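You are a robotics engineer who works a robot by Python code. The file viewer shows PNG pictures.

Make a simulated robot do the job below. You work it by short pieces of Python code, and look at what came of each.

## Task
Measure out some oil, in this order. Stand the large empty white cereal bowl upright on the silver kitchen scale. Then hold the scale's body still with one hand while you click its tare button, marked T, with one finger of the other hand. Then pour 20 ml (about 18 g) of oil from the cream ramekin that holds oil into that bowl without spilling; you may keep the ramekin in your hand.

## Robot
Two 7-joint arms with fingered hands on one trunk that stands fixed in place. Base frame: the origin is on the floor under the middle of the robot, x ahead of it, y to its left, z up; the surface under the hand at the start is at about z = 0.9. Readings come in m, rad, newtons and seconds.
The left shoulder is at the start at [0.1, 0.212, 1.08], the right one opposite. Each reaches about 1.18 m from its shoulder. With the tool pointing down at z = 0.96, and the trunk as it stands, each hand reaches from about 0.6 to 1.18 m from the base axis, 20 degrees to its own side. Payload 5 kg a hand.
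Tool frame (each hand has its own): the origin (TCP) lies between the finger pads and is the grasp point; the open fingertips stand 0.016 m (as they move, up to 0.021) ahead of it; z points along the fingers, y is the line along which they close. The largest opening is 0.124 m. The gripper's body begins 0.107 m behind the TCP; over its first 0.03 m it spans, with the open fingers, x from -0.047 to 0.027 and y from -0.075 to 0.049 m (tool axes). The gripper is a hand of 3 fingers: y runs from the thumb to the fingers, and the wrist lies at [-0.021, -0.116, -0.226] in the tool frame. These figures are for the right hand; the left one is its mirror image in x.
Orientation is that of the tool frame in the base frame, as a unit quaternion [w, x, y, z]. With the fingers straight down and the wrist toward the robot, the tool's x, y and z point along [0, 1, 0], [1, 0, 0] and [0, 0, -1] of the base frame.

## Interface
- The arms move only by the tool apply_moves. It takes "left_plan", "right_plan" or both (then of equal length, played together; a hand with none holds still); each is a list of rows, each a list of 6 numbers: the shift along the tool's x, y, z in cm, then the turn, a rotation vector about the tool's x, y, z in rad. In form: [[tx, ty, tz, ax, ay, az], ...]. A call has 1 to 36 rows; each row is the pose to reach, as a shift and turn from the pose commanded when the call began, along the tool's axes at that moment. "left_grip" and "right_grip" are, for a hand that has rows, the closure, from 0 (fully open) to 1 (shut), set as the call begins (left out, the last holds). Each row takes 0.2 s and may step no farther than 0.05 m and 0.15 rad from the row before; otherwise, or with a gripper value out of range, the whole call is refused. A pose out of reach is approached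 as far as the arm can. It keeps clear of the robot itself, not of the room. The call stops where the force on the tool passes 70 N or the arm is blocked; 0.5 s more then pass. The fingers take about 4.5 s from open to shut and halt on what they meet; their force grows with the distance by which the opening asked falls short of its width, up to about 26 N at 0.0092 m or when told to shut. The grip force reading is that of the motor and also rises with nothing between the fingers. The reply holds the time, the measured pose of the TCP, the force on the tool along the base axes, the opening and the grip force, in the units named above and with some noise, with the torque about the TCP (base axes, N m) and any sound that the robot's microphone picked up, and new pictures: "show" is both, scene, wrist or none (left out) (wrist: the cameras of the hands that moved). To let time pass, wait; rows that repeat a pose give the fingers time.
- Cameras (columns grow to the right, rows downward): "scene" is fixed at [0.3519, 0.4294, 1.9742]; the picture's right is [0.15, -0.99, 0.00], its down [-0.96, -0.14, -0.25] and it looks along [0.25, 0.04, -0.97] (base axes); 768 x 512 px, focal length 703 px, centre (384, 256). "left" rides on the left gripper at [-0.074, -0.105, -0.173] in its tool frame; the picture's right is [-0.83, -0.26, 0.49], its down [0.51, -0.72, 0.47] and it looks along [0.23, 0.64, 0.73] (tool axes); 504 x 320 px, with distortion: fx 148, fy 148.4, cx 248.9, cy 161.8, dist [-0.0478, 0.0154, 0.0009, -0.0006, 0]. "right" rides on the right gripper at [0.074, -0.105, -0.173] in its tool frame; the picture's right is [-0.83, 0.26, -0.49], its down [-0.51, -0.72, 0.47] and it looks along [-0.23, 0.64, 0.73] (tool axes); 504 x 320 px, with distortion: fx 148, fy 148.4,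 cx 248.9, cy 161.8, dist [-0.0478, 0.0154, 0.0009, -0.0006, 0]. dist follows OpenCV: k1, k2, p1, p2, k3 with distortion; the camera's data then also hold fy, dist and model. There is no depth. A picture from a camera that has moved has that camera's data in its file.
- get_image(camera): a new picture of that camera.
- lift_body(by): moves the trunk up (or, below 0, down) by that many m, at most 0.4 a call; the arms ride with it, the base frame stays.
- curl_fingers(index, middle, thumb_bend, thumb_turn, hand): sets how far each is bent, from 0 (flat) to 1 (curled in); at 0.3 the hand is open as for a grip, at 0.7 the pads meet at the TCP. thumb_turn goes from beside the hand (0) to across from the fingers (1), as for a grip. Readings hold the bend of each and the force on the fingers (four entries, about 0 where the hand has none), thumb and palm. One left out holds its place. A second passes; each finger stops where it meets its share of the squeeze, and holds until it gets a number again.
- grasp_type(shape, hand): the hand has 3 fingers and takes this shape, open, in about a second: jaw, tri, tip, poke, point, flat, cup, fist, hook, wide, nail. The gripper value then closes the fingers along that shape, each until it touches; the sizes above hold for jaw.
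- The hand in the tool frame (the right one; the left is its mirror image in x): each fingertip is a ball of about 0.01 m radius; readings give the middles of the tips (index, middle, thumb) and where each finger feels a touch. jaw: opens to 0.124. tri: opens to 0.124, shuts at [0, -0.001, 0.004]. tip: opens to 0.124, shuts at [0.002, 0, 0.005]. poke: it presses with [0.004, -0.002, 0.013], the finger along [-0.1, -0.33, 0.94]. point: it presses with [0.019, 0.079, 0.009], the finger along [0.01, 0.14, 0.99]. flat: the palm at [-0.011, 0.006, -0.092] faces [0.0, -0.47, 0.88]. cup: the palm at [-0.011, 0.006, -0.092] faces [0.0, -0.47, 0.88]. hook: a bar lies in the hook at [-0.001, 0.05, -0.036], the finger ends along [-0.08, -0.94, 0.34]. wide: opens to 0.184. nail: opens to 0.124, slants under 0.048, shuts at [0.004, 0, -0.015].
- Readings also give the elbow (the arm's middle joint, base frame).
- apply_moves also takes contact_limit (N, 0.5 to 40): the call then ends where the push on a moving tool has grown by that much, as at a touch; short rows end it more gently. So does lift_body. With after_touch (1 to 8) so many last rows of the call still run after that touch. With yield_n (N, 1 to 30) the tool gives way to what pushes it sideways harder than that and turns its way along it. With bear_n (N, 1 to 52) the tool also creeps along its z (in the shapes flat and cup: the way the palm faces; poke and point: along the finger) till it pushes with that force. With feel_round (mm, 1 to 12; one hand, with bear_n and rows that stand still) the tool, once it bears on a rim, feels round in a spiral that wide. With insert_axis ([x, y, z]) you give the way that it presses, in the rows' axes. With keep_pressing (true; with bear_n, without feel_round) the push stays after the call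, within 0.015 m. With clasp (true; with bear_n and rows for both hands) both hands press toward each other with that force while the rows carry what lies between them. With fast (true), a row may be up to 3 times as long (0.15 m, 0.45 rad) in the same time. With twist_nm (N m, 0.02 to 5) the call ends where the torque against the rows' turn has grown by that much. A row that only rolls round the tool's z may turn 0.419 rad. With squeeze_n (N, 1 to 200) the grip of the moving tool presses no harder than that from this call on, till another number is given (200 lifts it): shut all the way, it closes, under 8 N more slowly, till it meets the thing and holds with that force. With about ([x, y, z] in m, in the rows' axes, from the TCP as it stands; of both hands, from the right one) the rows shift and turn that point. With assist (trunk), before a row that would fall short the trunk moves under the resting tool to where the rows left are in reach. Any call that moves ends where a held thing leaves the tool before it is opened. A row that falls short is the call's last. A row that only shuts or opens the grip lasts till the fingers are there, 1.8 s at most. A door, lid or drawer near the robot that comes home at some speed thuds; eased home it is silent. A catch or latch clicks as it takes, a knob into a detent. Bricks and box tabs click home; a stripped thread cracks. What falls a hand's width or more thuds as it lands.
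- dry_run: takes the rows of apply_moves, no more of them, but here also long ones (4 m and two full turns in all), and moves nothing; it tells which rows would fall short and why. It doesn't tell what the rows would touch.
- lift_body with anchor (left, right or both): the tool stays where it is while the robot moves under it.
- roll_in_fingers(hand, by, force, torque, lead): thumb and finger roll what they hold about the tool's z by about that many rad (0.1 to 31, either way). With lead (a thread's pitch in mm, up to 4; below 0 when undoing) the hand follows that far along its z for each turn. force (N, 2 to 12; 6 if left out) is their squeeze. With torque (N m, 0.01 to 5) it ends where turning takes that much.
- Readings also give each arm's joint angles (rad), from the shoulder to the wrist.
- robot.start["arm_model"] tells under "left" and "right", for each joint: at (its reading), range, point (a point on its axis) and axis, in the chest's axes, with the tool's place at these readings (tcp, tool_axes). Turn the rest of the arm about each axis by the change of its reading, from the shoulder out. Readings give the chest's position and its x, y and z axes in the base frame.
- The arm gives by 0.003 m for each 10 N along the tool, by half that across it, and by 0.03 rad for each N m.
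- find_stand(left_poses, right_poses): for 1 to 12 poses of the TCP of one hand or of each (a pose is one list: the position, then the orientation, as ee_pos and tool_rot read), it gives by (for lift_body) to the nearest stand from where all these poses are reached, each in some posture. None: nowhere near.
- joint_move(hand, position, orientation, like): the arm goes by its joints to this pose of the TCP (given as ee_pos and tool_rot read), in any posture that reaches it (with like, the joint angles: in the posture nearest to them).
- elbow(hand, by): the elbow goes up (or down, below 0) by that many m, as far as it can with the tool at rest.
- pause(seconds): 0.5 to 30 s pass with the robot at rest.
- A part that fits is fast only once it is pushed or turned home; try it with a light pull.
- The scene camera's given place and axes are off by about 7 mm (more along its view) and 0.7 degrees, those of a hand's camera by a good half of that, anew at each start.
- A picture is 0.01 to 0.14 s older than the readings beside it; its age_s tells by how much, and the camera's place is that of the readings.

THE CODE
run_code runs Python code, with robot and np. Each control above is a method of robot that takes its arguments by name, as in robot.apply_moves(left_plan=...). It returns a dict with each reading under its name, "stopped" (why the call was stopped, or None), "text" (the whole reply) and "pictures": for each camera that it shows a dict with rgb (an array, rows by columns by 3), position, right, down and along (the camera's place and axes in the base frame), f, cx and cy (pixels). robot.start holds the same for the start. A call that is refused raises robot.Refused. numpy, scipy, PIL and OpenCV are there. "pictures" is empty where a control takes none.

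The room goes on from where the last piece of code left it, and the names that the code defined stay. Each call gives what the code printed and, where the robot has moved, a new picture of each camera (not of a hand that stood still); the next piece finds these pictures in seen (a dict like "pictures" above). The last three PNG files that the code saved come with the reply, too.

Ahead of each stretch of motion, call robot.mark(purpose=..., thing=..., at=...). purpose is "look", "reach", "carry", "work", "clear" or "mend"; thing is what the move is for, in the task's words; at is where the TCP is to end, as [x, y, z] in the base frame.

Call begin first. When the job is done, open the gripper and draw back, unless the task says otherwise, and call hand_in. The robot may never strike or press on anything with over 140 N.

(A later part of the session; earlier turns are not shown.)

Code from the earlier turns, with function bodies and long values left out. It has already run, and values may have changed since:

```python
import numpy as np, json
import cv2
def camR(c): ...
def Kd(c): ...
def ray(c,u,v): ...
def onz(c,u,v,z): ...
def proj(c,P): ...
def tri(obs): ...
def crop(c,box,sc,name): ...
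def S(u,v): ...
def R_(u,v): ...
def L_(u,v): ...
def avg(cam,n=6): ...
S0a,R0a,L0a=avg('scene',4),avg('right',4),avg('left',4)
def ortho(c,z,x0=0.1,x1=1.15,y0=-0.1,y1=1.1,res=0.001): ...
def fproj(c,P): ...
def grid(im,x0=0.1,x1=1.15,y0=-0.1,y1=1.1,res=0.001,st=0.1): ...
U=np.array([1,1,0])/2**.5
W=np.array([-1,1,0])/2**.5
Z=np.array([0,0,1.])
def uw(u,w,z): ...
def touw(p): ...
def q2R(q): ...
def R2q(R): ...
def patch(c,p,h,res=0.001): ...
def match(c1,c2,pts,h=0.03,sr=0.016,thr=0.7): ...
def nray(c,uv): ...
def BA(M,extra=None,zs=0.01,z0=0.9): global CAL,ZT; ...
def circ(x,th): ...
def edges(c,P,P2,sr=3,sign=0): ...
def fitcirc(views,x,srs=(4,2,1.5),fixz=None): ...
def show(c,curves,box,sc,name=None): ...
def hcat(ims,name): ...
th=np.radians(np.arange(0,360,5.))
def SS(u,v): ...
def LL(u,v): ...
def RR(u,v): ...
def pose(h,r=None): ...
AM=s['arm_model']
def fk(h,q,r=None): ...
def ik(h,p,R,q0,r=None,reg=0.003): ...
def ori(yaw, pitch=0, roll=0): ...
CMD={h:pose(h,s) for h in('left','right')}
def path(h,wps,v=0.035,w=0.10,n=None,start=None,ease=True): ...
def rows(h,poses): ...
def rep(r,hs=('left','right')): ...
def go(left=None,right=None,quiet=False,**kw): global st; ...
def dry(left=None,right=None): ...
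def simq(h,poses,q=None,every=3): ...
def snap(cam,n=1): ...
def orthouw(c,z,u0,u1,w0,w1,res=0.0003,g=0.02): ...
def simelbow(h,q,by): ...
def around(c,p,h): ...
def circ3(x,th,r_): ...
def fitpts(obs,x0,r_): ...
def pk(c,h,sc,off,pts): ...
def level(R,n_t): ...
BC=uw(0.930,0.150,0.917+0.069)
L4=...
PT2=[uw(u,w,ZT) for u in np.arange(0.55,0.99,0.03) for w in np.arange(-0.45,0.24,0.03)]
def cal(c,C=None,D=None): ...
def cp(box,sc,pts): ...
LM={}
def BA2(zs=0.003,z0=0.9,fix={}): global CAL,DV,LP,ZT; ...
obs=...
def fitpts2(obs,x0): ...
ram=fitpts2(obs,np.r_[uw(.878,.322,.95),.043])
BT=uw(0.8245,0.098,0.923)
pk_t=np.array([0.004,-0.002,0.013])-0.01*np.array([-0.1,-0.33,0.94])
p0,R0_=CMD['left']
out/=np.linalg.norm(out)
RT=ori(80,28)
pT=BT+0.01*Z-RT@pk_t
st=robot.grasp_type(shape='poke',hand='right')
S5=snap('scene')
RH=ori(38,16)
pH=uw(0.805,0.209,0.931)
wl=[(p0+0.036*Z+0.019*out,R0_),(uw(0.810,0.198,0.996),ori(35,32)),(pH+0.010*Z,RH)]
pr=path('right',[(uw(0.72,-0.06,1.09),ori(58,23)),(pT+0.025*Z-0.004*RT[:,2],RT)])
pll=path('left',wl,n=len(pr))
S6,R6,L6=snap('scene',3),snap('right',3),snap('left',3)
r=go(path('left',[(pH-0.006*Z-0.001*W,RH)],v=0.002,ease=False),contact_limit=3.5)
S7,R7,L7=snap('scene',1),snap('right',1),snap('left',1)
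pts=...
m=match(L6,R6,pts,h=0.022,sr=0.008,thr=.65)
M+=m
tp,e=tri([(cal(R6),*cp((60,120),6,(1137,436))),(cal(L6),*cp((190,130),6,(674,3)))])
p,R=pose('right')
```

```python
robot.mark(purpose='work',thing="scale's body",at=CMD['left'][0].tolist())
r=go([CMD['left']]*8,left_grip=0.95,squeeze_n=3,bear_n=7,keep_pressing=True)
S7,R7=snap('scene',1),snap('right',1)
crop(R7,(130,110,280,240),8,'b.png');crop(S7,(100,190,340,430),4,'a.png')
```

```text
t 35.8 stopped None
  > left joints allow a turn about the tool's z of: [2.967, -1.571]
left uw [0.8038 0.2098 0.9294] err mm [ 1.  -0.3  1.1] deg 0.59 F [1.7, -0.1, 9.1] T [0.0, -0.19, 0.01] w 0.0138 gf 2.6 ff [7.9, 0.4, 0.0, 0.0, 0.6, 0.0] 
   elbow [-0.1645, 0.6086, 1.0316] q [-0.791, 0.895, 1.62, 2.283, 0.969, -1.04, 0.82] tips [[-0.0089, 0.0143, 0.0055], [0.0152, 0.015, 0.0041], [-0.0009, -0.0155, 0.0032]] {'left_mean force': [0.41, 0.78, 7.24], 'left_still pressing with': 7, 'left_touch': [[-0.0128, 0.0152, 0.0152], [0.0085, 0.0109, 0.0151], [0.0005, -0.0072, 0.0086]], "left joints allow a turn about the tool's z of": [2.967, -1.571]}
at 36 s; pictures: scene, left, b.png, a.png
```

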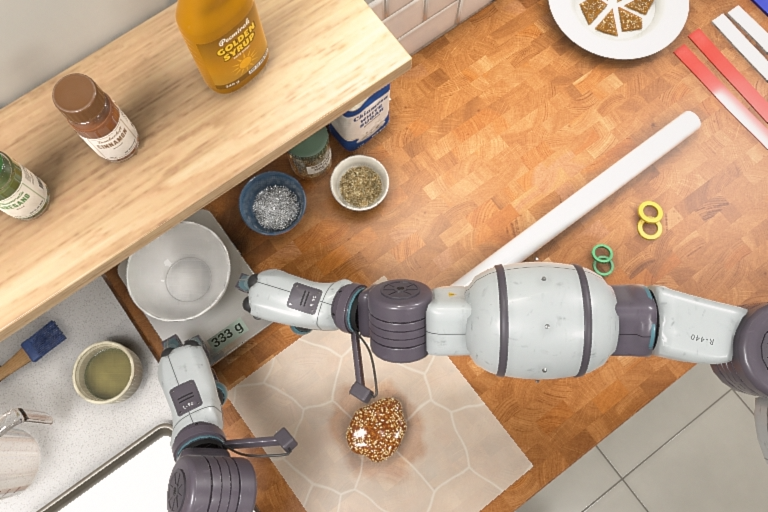

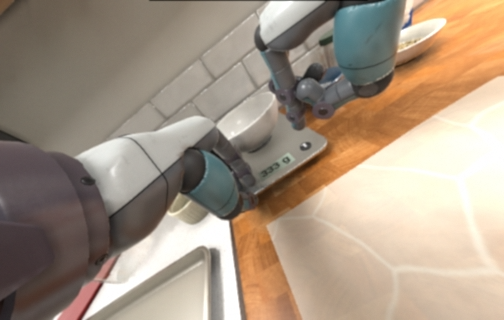

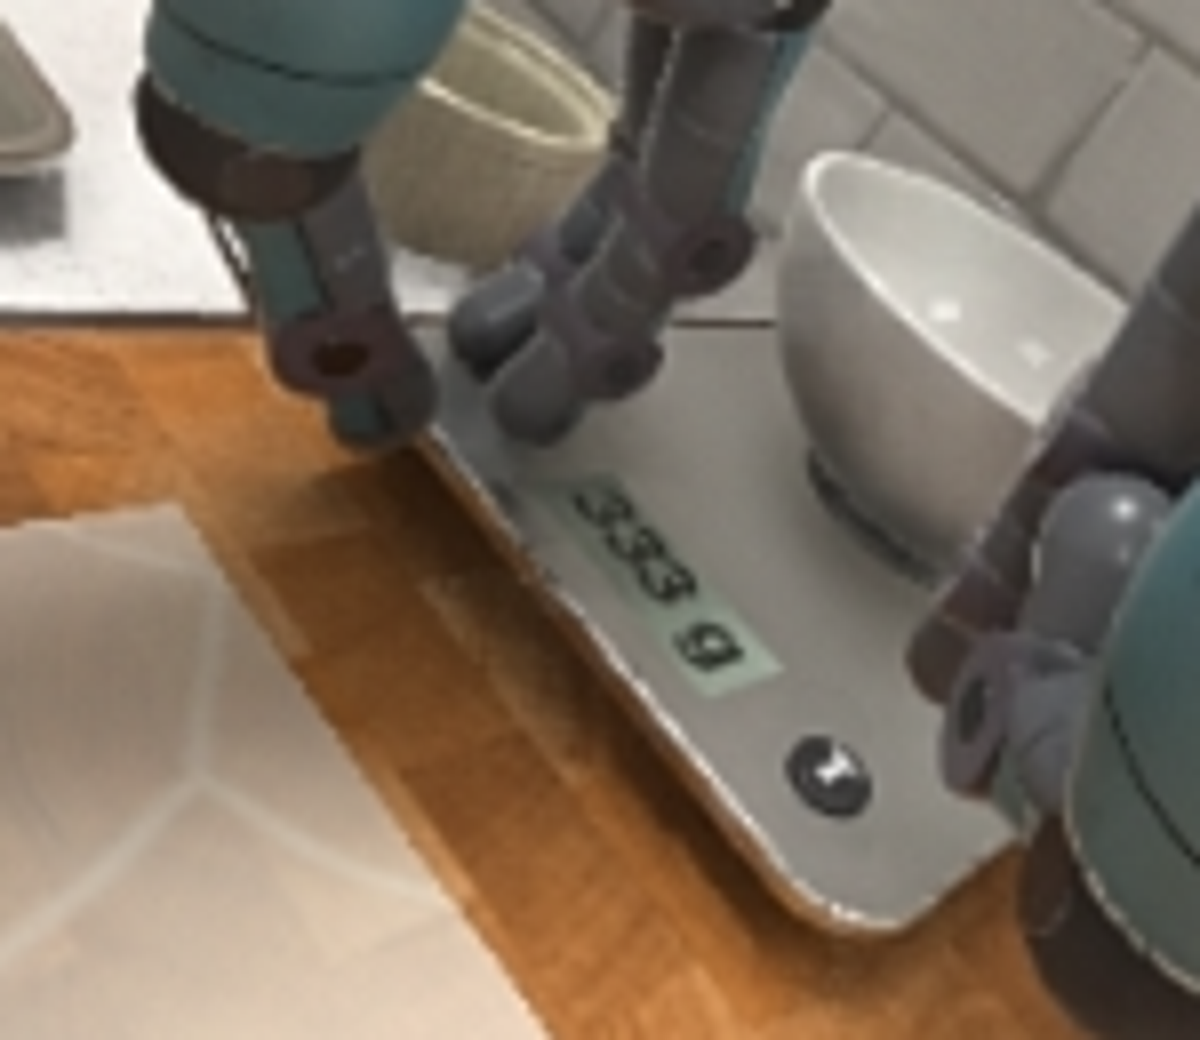

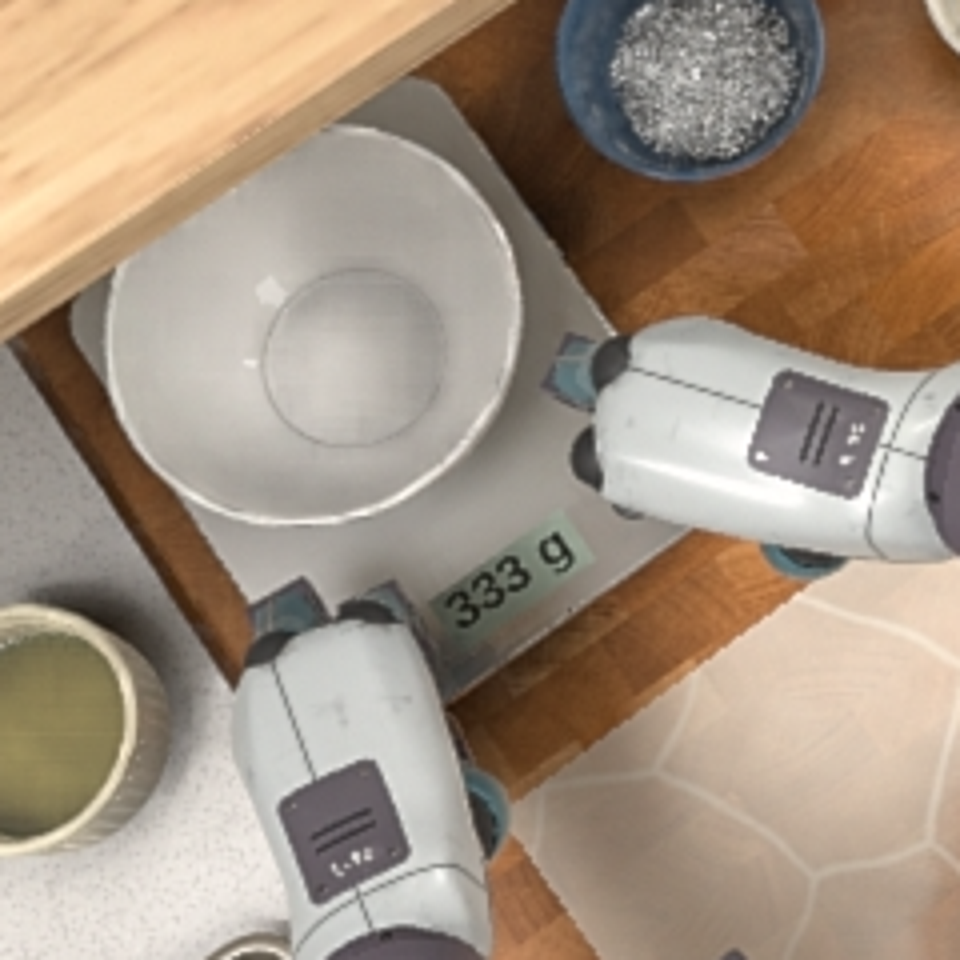

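```python
p,R=CMD['right']
robot.mark(purpose='work',thing='tare button T',at=(pose('right')[0]+0.0035*W-0.027*Z).tolist())
dz=[.005,.010,.015,.019,.022,.024,.026,.028,.030,.032,.034]
pp=[(p+0.0035*W*min(1,d/0.015)-d*Z,R) for d in dz]
pp+=[(pp[-1][0]+d*Z,R) for d in(.006,.016,.024)]
r=go(right=pp,contact_limit=7,after_touch=3);rep(r,['left'])
S7,R7=snap('scene',1),snap('right',1)
crop(R7,(130,110,280,240),8,'b.png');crop(S7,(100,190,340,430),4,'a.png')
```

```text
t 39.5 stopped None
  > right joints allow a turn about the tool's z of: [0.349, -0.175]
  > heard: click
right uw [0.8217 0.0926 0.9522] err mm [-1.8 -2.1 -1.9] deg 0.38 F [0.1, 0.8, 0.2] T [-0.03, 0.02, 0.0] w 0.0 gf 0.1 ff [0.1, 0.1, 0.0, 0.0, 0.0, 0.1] 
   elbow [0.5334, -0.0007, 1.0959] q [2.285, -0.379, -1.569, 1.346, 1.025, -0.539, 0.688] tips [[0.0053, 0.001, 0.0043], [-0.0134, -0.0041, -0.0561], [0.0081, -0.0046, -0.05]] {"right joints allow a turn about the tool's z of": [0.349, -0.175]}
t 39.5 stopped None
  > right joints allow a turn about the tool's z of: [0.349, -0.175]
  > heard: click
left uw [0.8036 0.2097 0.9294] err mm [-0.2 -0.1  0. ] deg 0.0 F [0.1, 1.0, 8.3] T [0.02, -0.18, 0.04] w 0.0137 gf 2.7 ff [7.6, 0.6, 0.0, 0.1, 0.4, 0.0] 
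   elbow [-0.1653, 0.6085, 1.0345] q [-0.789, 0.895, 1.623, 2.283, 0.97, -1.044, 0.82] tips [[-0.0089, 0.0143, 0.0055], [0.0152, 0.015, 0.0041], [-0.0009, -0.0155, 0.0032]] {'left_still pressing with': 7, 'left_touch': [[-0.0132, 0.0158, 0.0166], [0.0095, 0.0112, 0.0144], [0.0006, -0.0068, 0.0088]]}
at 40 s; pictures: scene, right, b.png, a.png
```

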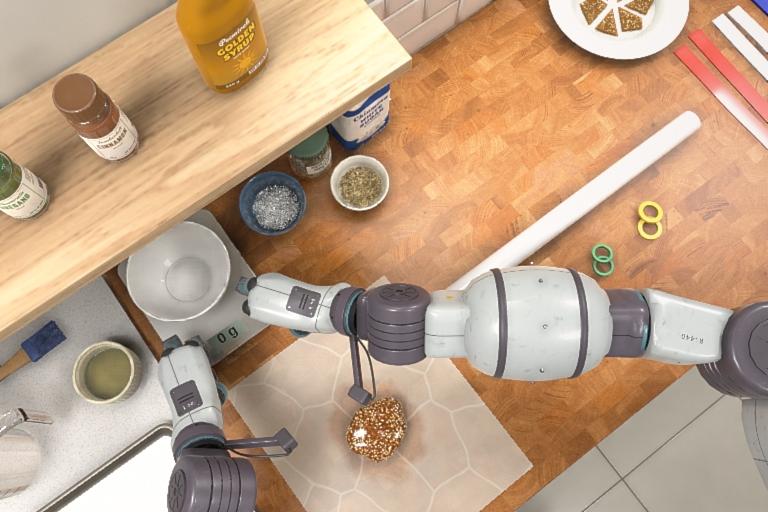

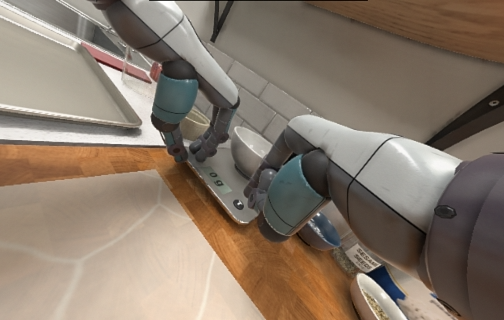

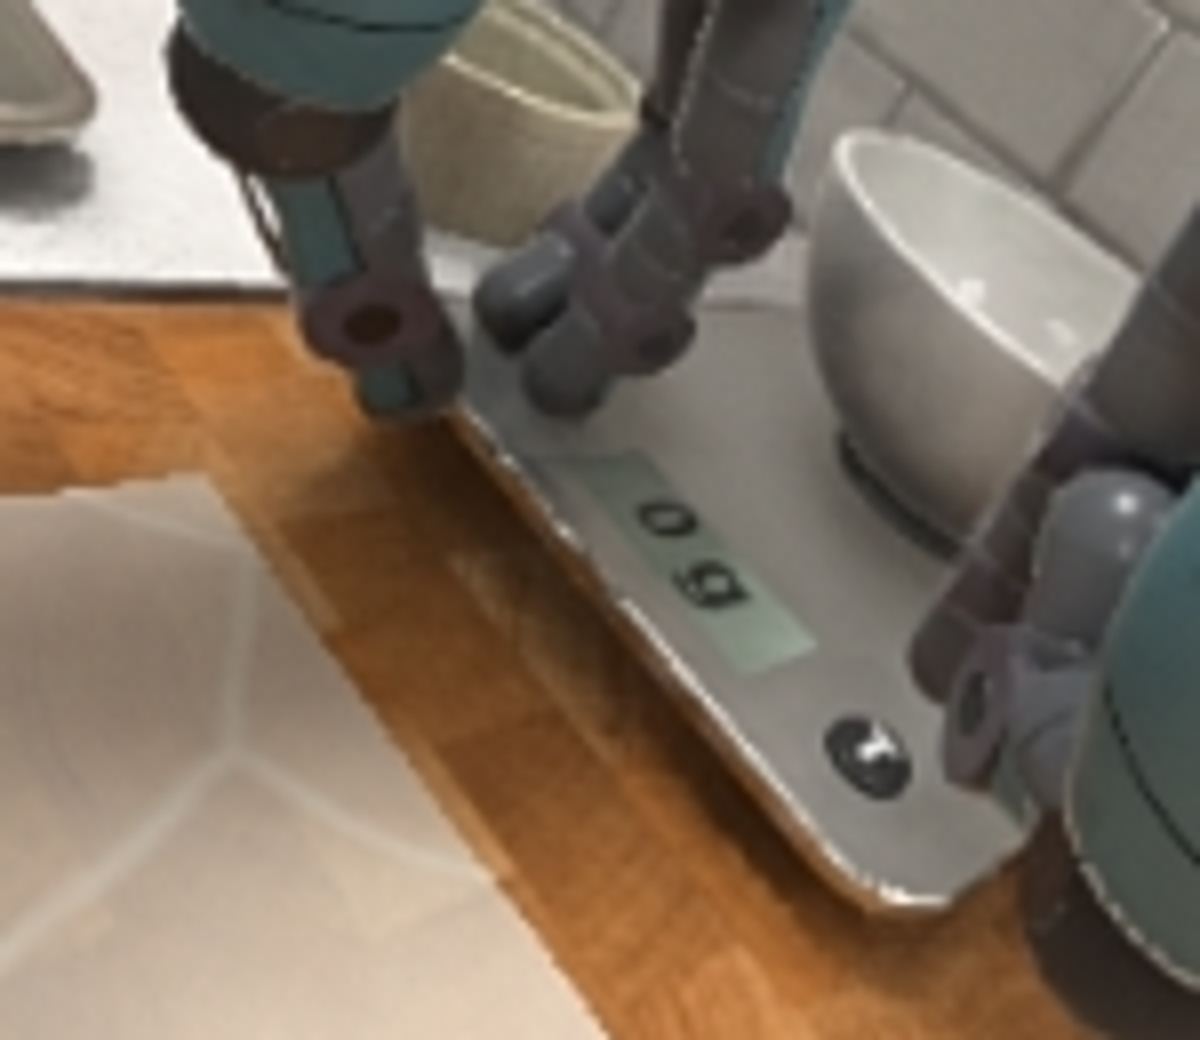

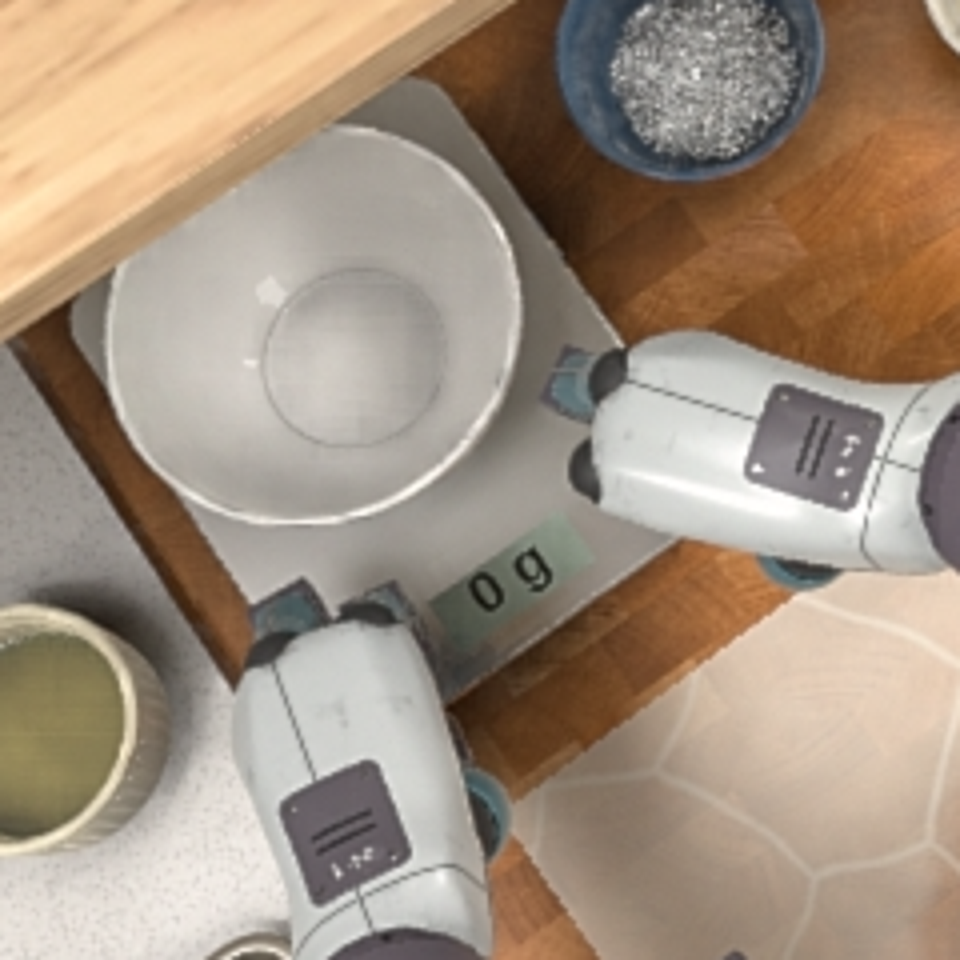

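```python
obs=[(cal(L4),obs[0][1]),(cal(S0a),obs[1][1])]
ram=fitpts2(obs,ram)
Sc=cal(S0a)
oil=cp((60,330),8,[(197,370),(215,280),(290,200),(400,146),(210,450),(270,525),(360,553),(460,148)])
for z in(0.915,0.92,0.925,0.93,0.935): print(z,np.array([np.linalg.norm(onz(Sc,*q,z)[:2]-ram[:2]) for q in oil]))
bot=cp((70,220),9,[(820,850),(950,795),(1080,680),(1190,530),(1243,400)])
for z in(0.901,0.904): print('bottom',z,np.array([np.linalg.norm(onz(cal(L4),*q,z)[:2]-ram[:2]) for q in bot]))
bw=fitpts2([(cal(S6),cp((100,190),5,[(133,440),(165,545),(260,632),(370,658),(490,635),(600,545),(653,400),(625,275),(540,190),(440,156)])),(cal(R6),cp((60,120),6,[(1027,70),(1065,54),(1160,88),(1250,150)]))],np.r_[BC,0.075])
print('bowl floor',touw(onz(cal(S6),*cp((100,190),5,(443,447)),0.93)))
crop(R6,(60,0,200,140),9,'a.png');crop(S6,(0,330,160,512),7,'b.png');crop(L6,(80,190,230,320),8,'c.png')
```

```text
[0.8786 0.325  0.9476] 0.04296518054756045 [-0.5  0.3 -0.5 -0.5 -0.4 -0.5 -0.1 -0.6 -0.2 -0.2 -0.4  0.4  0.2  0.1  0.4  0.1 -0.2  0.1  0.4  0.3  0.6 -0.1]
0.915 [0.0401 0.0407 0.0384 0.039  0.0402 0.0393 0.0372 0.0384]
0.92 [0.038  0.0385 0.0366 0.0381 0.0385 0.0384 0.0373 0.038 ]
0.925 [0.036  0.0364 0.0348 0.0372 0.0369 0.0376 0.0374 0.0378]
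0.93 [0.034  0.0342 0.0331 0.0365 0.0353 0.0369 0.0376 0.0376]
0.935 [0.0319 0.0321 0.0314 0.0358 0.0338 0.0363 0.038  0.0376]
bottom 0.901 [0.0406 0.0393 0.0381 0.0381 0.042 ]
bottom 0.904 [0.0425 0.0432 0.0428 0.042  0.0436]
[0.9261 0.1527 0.99  ] 0.07470122961468006 [ 0.1  0.1 -0.1 -0.2  0.3  0.  -0.1  0.1 -0.2  0.1  0.1 -0.7  0.4  0.2]
bowl floor [0.9279 0.1538 0.93  ]
at 40 s; pictures: a.png, b.png, c.png
```

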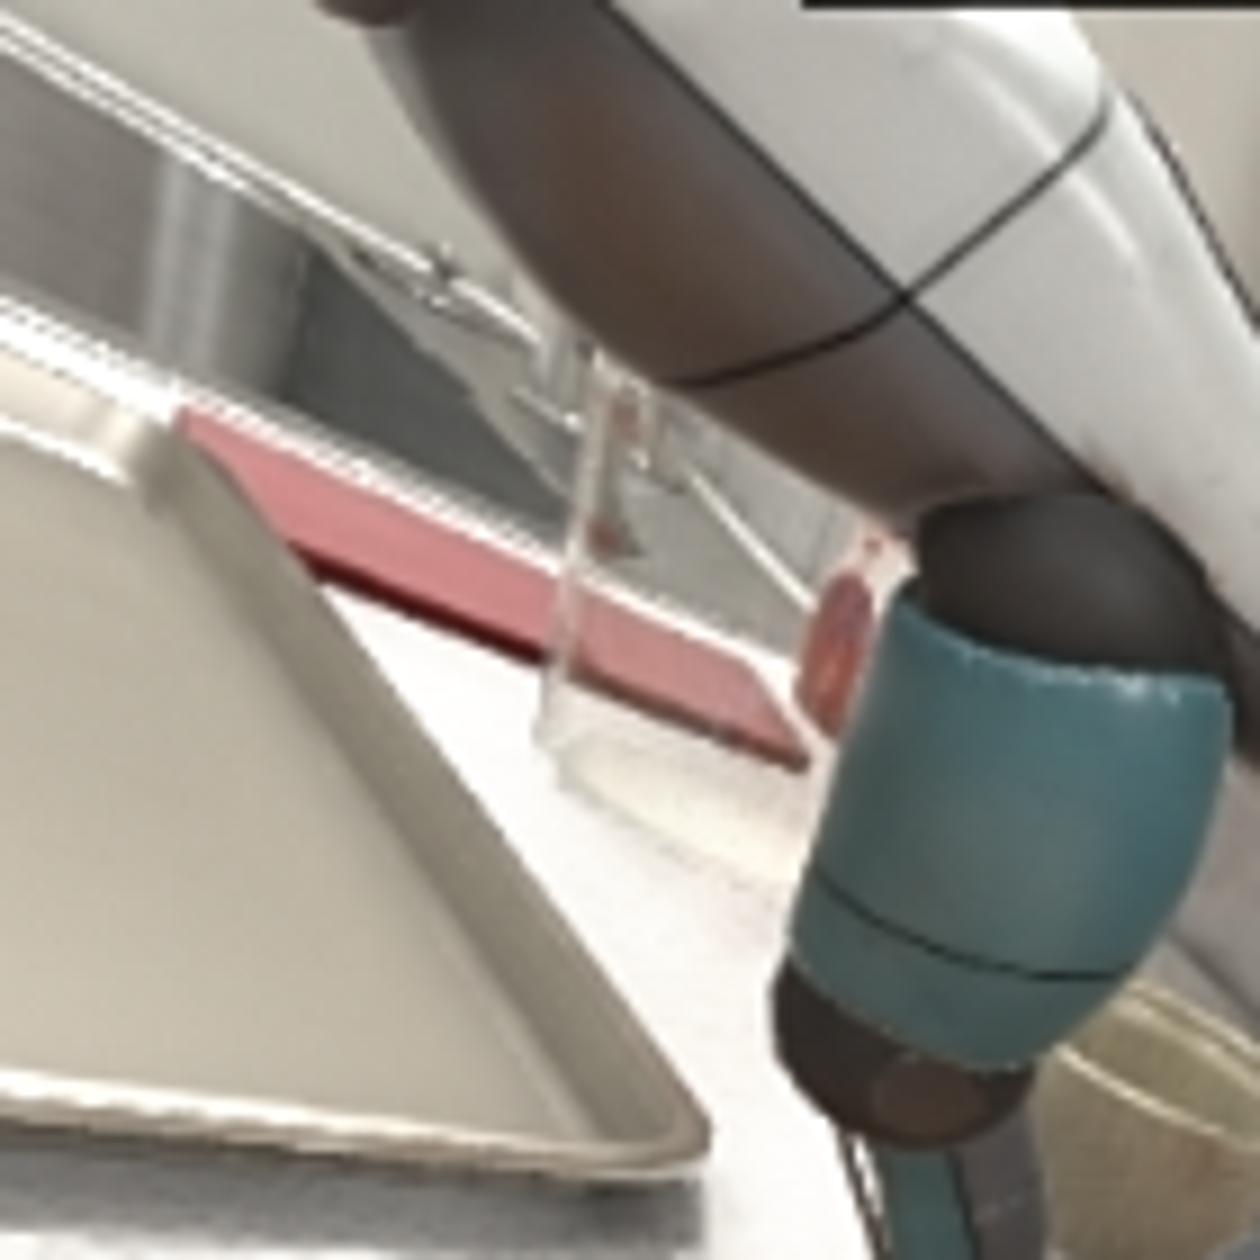

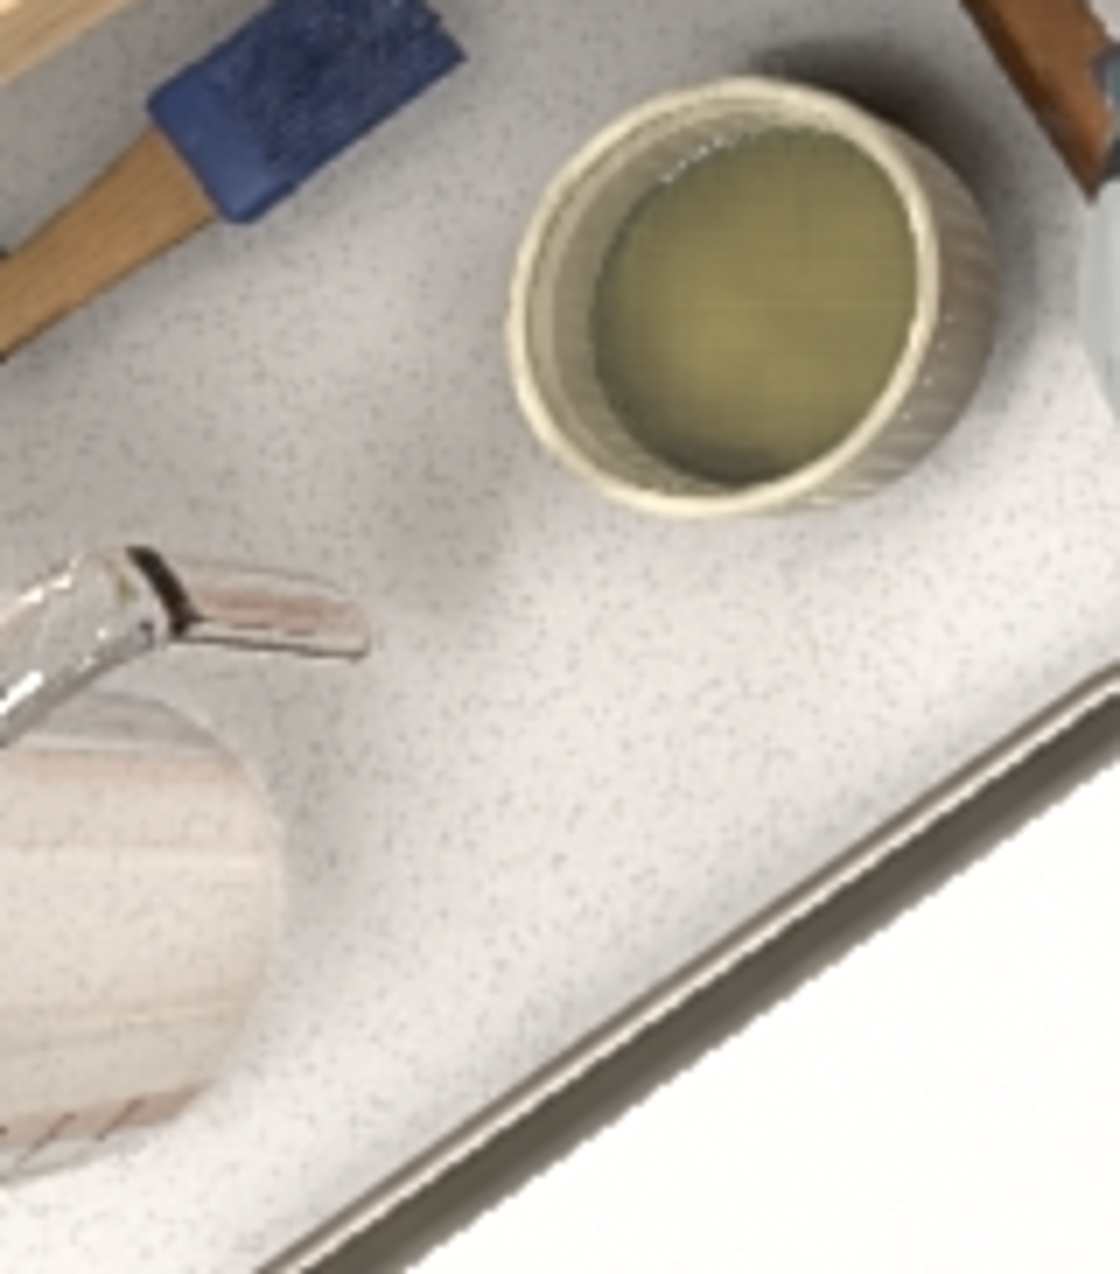

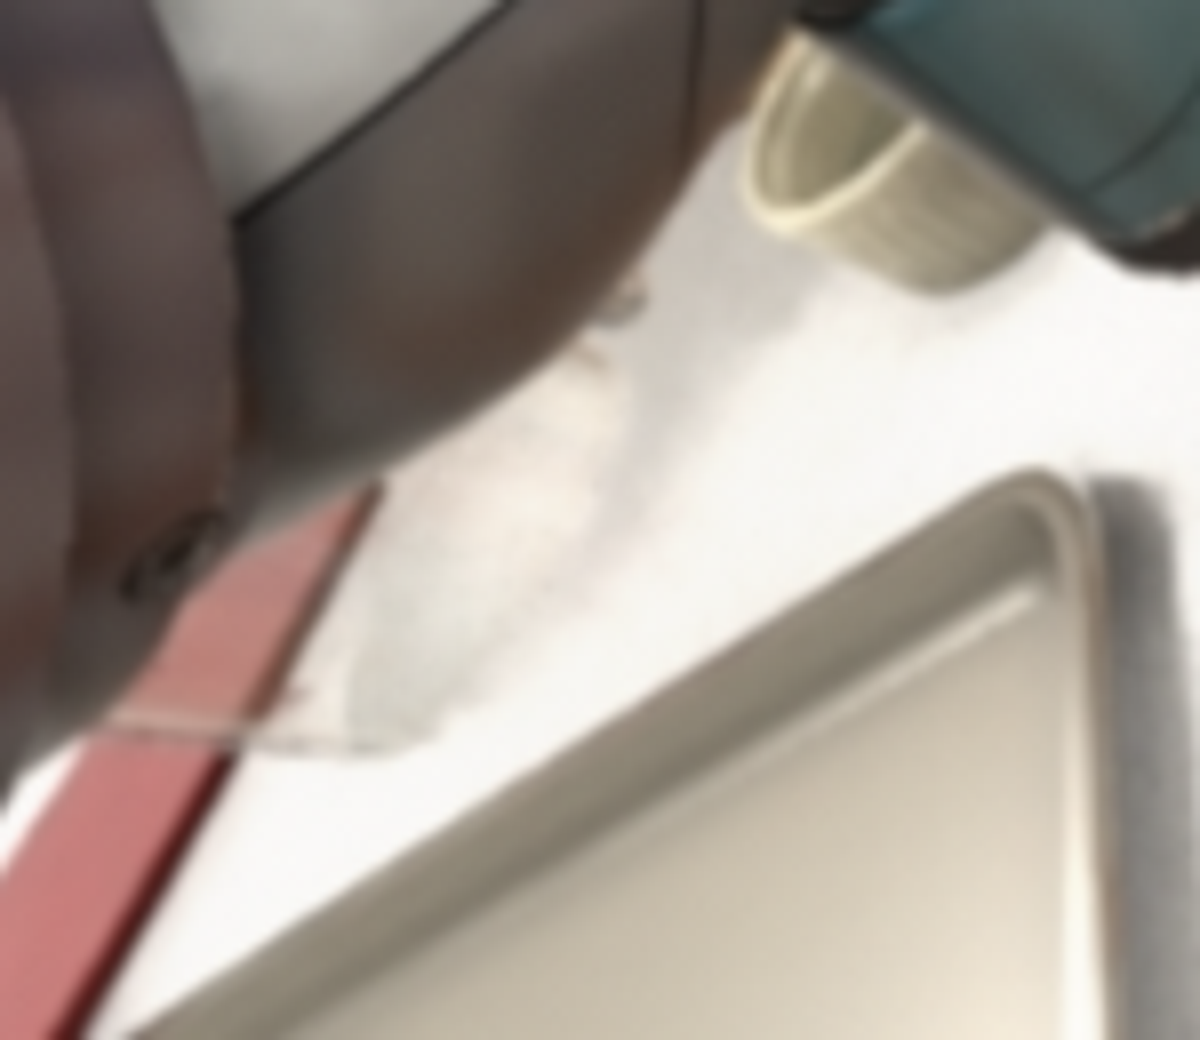

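```python
def axes(h,q):
    m=AM[h];Rr=np.eye(3);o=[]
    for i in range(7):
        ax=np.array(m['axis'][i]);o.append(Rr@ax);Rr=Rr@cv2.Rodrigues(ax*(q[i]-m['at'][i]))[0]
    return np.array(o)@np.array(st['chest axes'])
def cyl(c,a,r_,l0,l1):
    b=np.cross(a,[.3,.5,.8]);b/=np.linalg.norm(b);d=np.cross(a,b)
    return np.concatenate([c+a*l+r_*(np.outer(np.cos(th[::2]),b)+np.outer(np.sin(th[::2]),d)) for l in np.linspace(l0,l1,3)])
def body(h,q):
    J=fk(h,q)[2];A=axes(h,q);f=(J[4]-J[5]);f/=np.linalg.norm(f)
    return np.r_[cyl(J[5],A[5],0.04,-0.045,0.045),cyl(J[5],f,0.045,0.04,0.09),cyl(J[5],f,0.072,0.125,0.225)]
def shelfd(P): Q=touw(P);return np.hypot(np.maximum(0.845-Q[:,0],0),np.maximum(1.305-Q[:,2],0)).min()
show(cal(S7),[body(h,st[h+'_joint angles']) for h in('left','right')],(100,200,700,512),3,'a.png')
RG=ori(45,4);gR=np.r_[ram[:2],0.929]
q=np.array(st['left_joint angles'])
for yaw in(45,55):
  q=np.array(st['left_joint angles'])
  for p_,R_2 in [(gR+0.06*Z,RG),(gR,RG),(uw(.88,.315,1.03),ori(45,4,5)),(uw(.905,.24,1.04),ori(yaw,4,12)),(uw(.92,.19,1.03),ori(yaw,4,25)),(uw(.92,.19,1.025),ori(yaw,4,35)),(uw(.92,.19,1.025),ori(yaw,4,45)),(uw(.92,.19,1.025),ori(yaw,4,55))]:
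    q[0]=-0.8
    q,e=ik('left',p_,R_2,q);J=fk('left',q)[2];print(round(e,4),np.round(q,2),touw(J[3]),touw(J[5]),'shelf',round(shelfd(body('left',q)),3),'cam',touw(p_+R_2@[-.074,-.105,-.173]))
```

```text
0.0001 [-0.82  1.03  1.82  1.86  1.26 -1.29  0.53] [0.3732 0.531  1.0568] [0.7473 0.3463 1.2058] shelf 0.082 cam [0.7618 0.251  1.1543]
0.0 [-0.8   1.    1.69  1.89  1.21 -1.18  0.57] [0.3592 0.535  1.0459] [0.7474 0.3464 1.1459] shelf 0.129 cam [0.7618 0.251  1.0943]
0.0 [-0.83  1.1   1.91  1.86  1.2  -1.43  0.52] [0.4008 0.521  1.0641] [0.7487 0.3174 1.2479] shelf 0.054 cam [0.7632 0.2269 1.1882]
0.0 [-0.86  1.27  1.94  1.88  1.07 -1.56  0.61] [0.4721 0.4851 1.0755] [0.7738 0.2158 1.2566] shelf 0.026 cam [0.7882 0.1333 1.1863]
0.0 [-0.88  1.42  1.9   1.9   0.87 -1.72  0.61] [0.5309 0.4425 1.0798] [0.7888 0.1177 1.2356] shelf 0.03 cam [0.8032 0.0531 1.1485]
0.0 [-0.88  1.46  1.85  1.92  0.74 -1.8   0.54] [0.5469 0.4284 1.0786] [0.7888 0.0831 1.2149] shelf 0.047 cam [0.8032 0.0346 1.1179]
0.0 [-0.87  1.5   1.79  1.94  0.62 -1.88  0.47] [0.5617 0.4141 1.0777] [0.7888 0.0517 1.1934] shelf 0.067 cam [0.8032 0.0208 1.0895]
0.0 [-0.87  1.54  1.73  1.95  0.48 -1.94  0.38] [0.574  0.4014 1.0765] [0.7888 0.0246 1.1669] shelf 0.093 cam [0.8032 0.0122 1.0592]
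0.0001 [-0.82  1.03  1.82  1.86  1.26 -1.29  0.53] [0.3732 0.531  1.0568] [0.7473 0.3463 1.2058] shelf 0.082 cam [0.7618 0.251  1.1543]
0.0 [-0.8   1.    1.69  1.89  1.21 -1.18  0.57] [0.3592 0.535  1.0459] [0.7474 0.3464 1.1459] shelf 0.129 cam [0.7618 0.251  1.0943]
0.0 [-0.83  1.1   1.91  1.86  1.2  -1.43  0.52] [0.4008 0.521  1.0641] [0.7487 0.3174 1.2479] shelf 0.054 cam [0.7632 0.2269 1.1882]
0.0 [-0.87  1.31  1.94  1.88  0.99 -1.68  0.76] [0.4882 0.4747 1.0777] [0.78   0.1934 1.2566] shelf 0.021 cam [0.8085 0.1146 1.1863]
0.0 [-0.88  1.47  1.89  1.87  0.82 -1.85  0.73] [0.5504 0.4251 1.0806] [0.8033 0.096  1.2356] shelf 0.021 cam [0.8287 0.0349 1.1485]
0.0 [-0.87  1.52  1.83  1.87  0.7  -1.94  0.65] [0.5678 0.4079 1.0797] [0.8093 0.0619 1.2149] shelf 0.038 cam [0.8319 0.0167 1.1179]
0.0017 [-0.95  1.56  1.86  1.86  0.59 -2.01  0.55] [0.5819 0.3925 1.0793] [0.8138 0.0327 1.1933] shelf 0.058 cam [0.8343 0.0031 1.0895]
0.0005 [ 0.51  1.7   0.24  1.85  0.62 -2.01  0.58] [0.5872 0.3796 1.1346] [0.82   0.0041 1.1669] shelf 0.085 cam [ 0.8358 -0.0054  1.0592]
at 40 s; pictures: a.png
```

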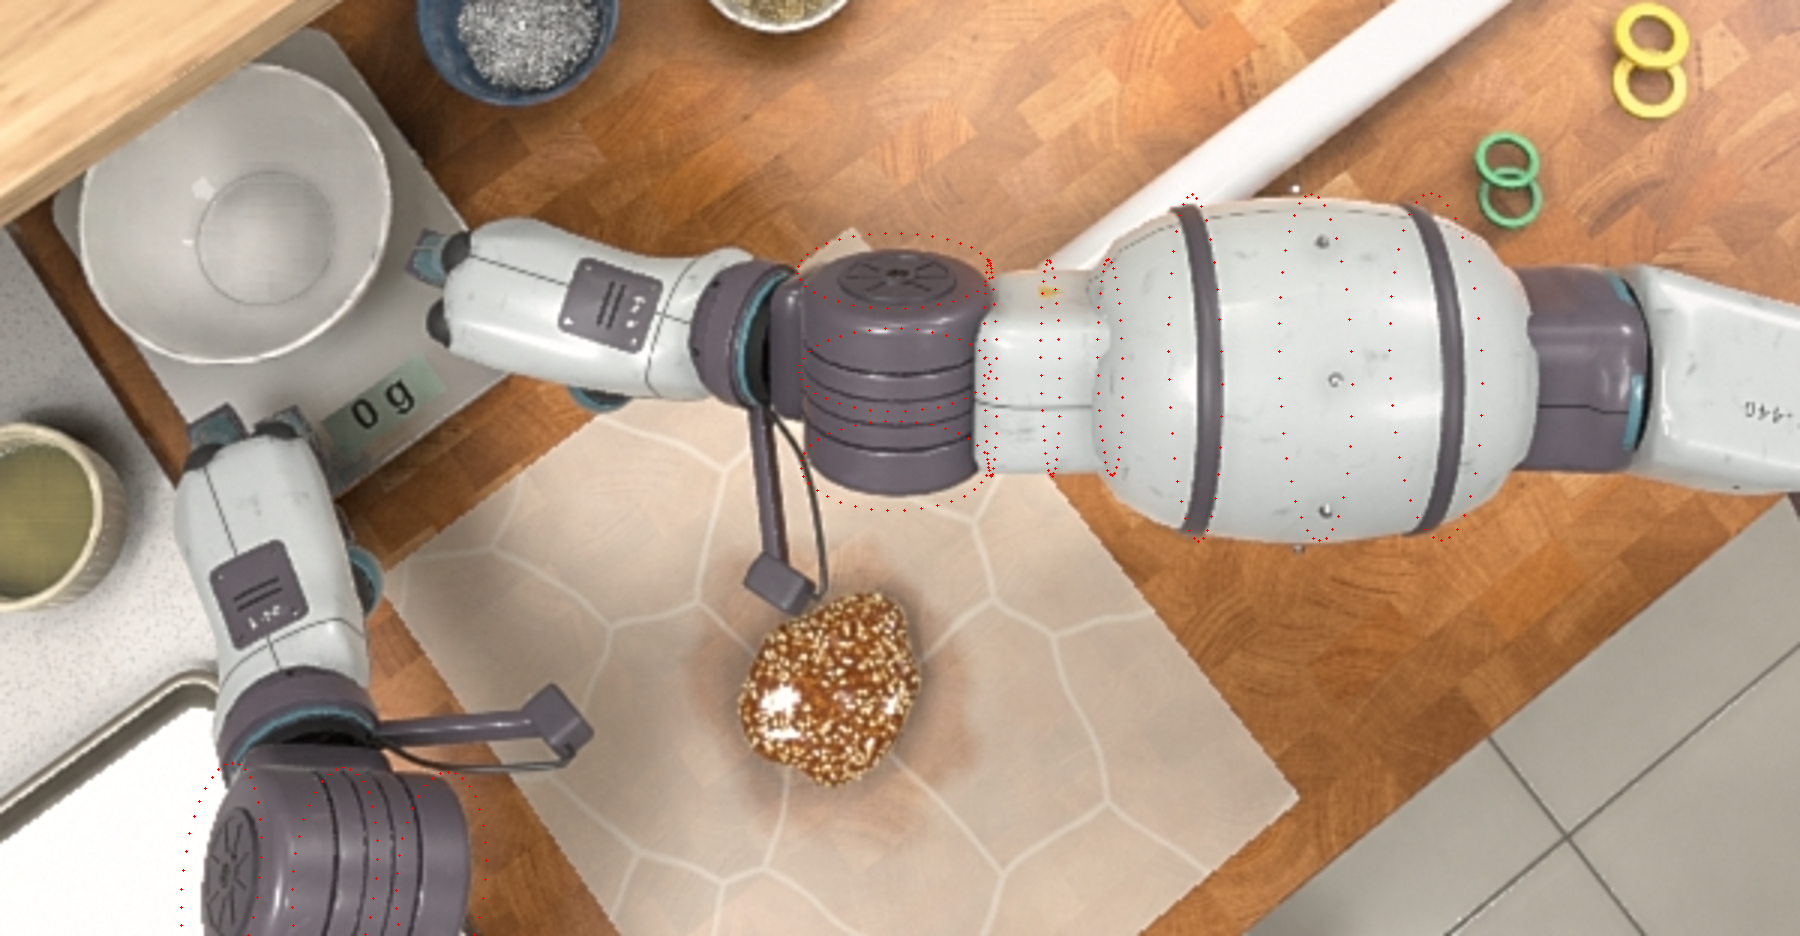

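```python
RG=ori(43,7);gR=np.r_[ram[:2],0.929]-0.002*RG[:,0]
CMD['left']=pose('left');CMD['right']=pose('right')
p,R=CMD['left']
pll=path('left',[(p+0.03*Z-0.004*U+0.002*W,R),(uw(0.815,0.272,1.0),ori(40,12)),(gR+0.062*Z-0.006*U,RG),(gR+0.045*Z,RG)],n=18)
p,R=CMD['right']
pr=path('right',[(p+0.045*Z-0.025*U-0.025*W,R),(uw(0.66,-0.15,1.08),ori(58,20))],n=18)
simq('left',pll,every=6);simq('right',pr,every=6)
robot.mark(purpose='reach',thing='cream ramekin with oil',at=gR.tolist())
r=go(pll,pr,left_grip=0.07)
S8,R8,L8=snap('scene',2),snap('right',2),snap('left',2)
p,R=pose('left');tips=p+np.array(st['left_fingertips'])@R.T;print(touw(tips))
show(cal(L8),[circ(ram,th),tips],(170,130,400,300),6,'a.png');
```

```text
0 0.0 [-0.78  0.89  1.63  2.28  0.98 -1.05  0.81] elbow [0.31   0.5462 1.0334] wrist [0.6319 0.2536 1.1174]
6 0.0 [-0.8   0.91  1.8   2.2   1.16 -1.17  0.69] elbow [0.3146 0.5461 1.0449] wrist [0.6431 0.2825 1.1824]
12 0.0 [-0.83  0.95  1.83  1.99  1.26 -1.2   0.54] elbow [0.3345 0.5421 1.0556] wrist [0.7006 0.3396 1.2015]
17 0.0 [-0.84  1.    1.79  1.9   1.25 -1.18  0.53] elbow [0.3557 0.5365 1.0579] wrist [0.737  0.3493 1.1837]
0 0.0 [ 2.29 -0.37 -1.56  1.36  1.03 -0.55  0.69] elbow [ 0.3732 -0.3828  1.1026] wrist [ 0.661  -0.046   1.1042]
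6 0.0 [ 2.39 -0.22 -1.48  1.57  1.03 -0.71  0.82] elbow [ 0.3388 -0.4464  1.1511] wrist [ 0.6008 -0.0903  1.1803]
12 0.0 [ 2.47 -0.02 -1.43  1.78  1.06 -0.91  0.97] elbow [ 0.281  -0.5167  1.1926] wrist [ 0.5304 -0.1529  1.2348]
17 0.0 [ 2.51  0.14 -1.43  1.91  1.11 -0.98  1.02] elbow [ 0.2231 -0.5687  1.2115] wrist [ 0.4836 -0.2126  1.2523]
t 44.1 stopped None
  > left joints allow a turn about the tool's z of: [2.269, -1.396]
  > right joints allow a turn about the tool's z of: [2.269, -3.491]
left uw [0.8803 0.3237 0.9695] err mm [ 1.8  0.7 -4.5] deg 0.59 F [-0.4, 1.1, 1.3] T [0.0, -0.01, -0.03] w 0.1164 gf 0.0 ff [0.0, 0.0, 0.1, 0.0, 0.0, 0.0] 
   elbow [-0.1192, 0.6355, 1.0429] q [-0.778, 1.007, 1.751, 1.897, 1.223, -1.216, 0.511] tips [[-0.0083, 0.0626, 0.007], [0.0157, 0.0666, 0.0049], [0.0005, -0.0683, 0.0026]] {"left joints allow a turn about the tool's z of": [2.269, -1.396]}
right uw [ 0.6611 -0.1478  1.0795] err mm [ 1.1  2.2 -0.5] deg 0.17 F [0.6, 0.1, -0.5] T [-0.02, -0.02, -0.02] w 0.0 gf 0.0 ff [0.1, 0.0, 0.1, 0.0, 0.1, 0.1] 
   elbow [0.5549, -0.2452, 1.221] q [2.529, 0.141, -1.459, 1.909, 1.114, -0.953, 1.031] tips [[0.0053, 0.001, 0.0043], [-0.0134, -0.0041, -0.0561], [0.009, -0.0042, -0.05]] {"right joints allow a turn about the tool's z of": [2.269, -3.491]}
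[[0.943  0.313  0.9697]
 [0.9476 0.3368 0.9724]
 [0.8129 0.3269 0.9591]]
at 44 s; pictures: scene, right, left, a.png
```

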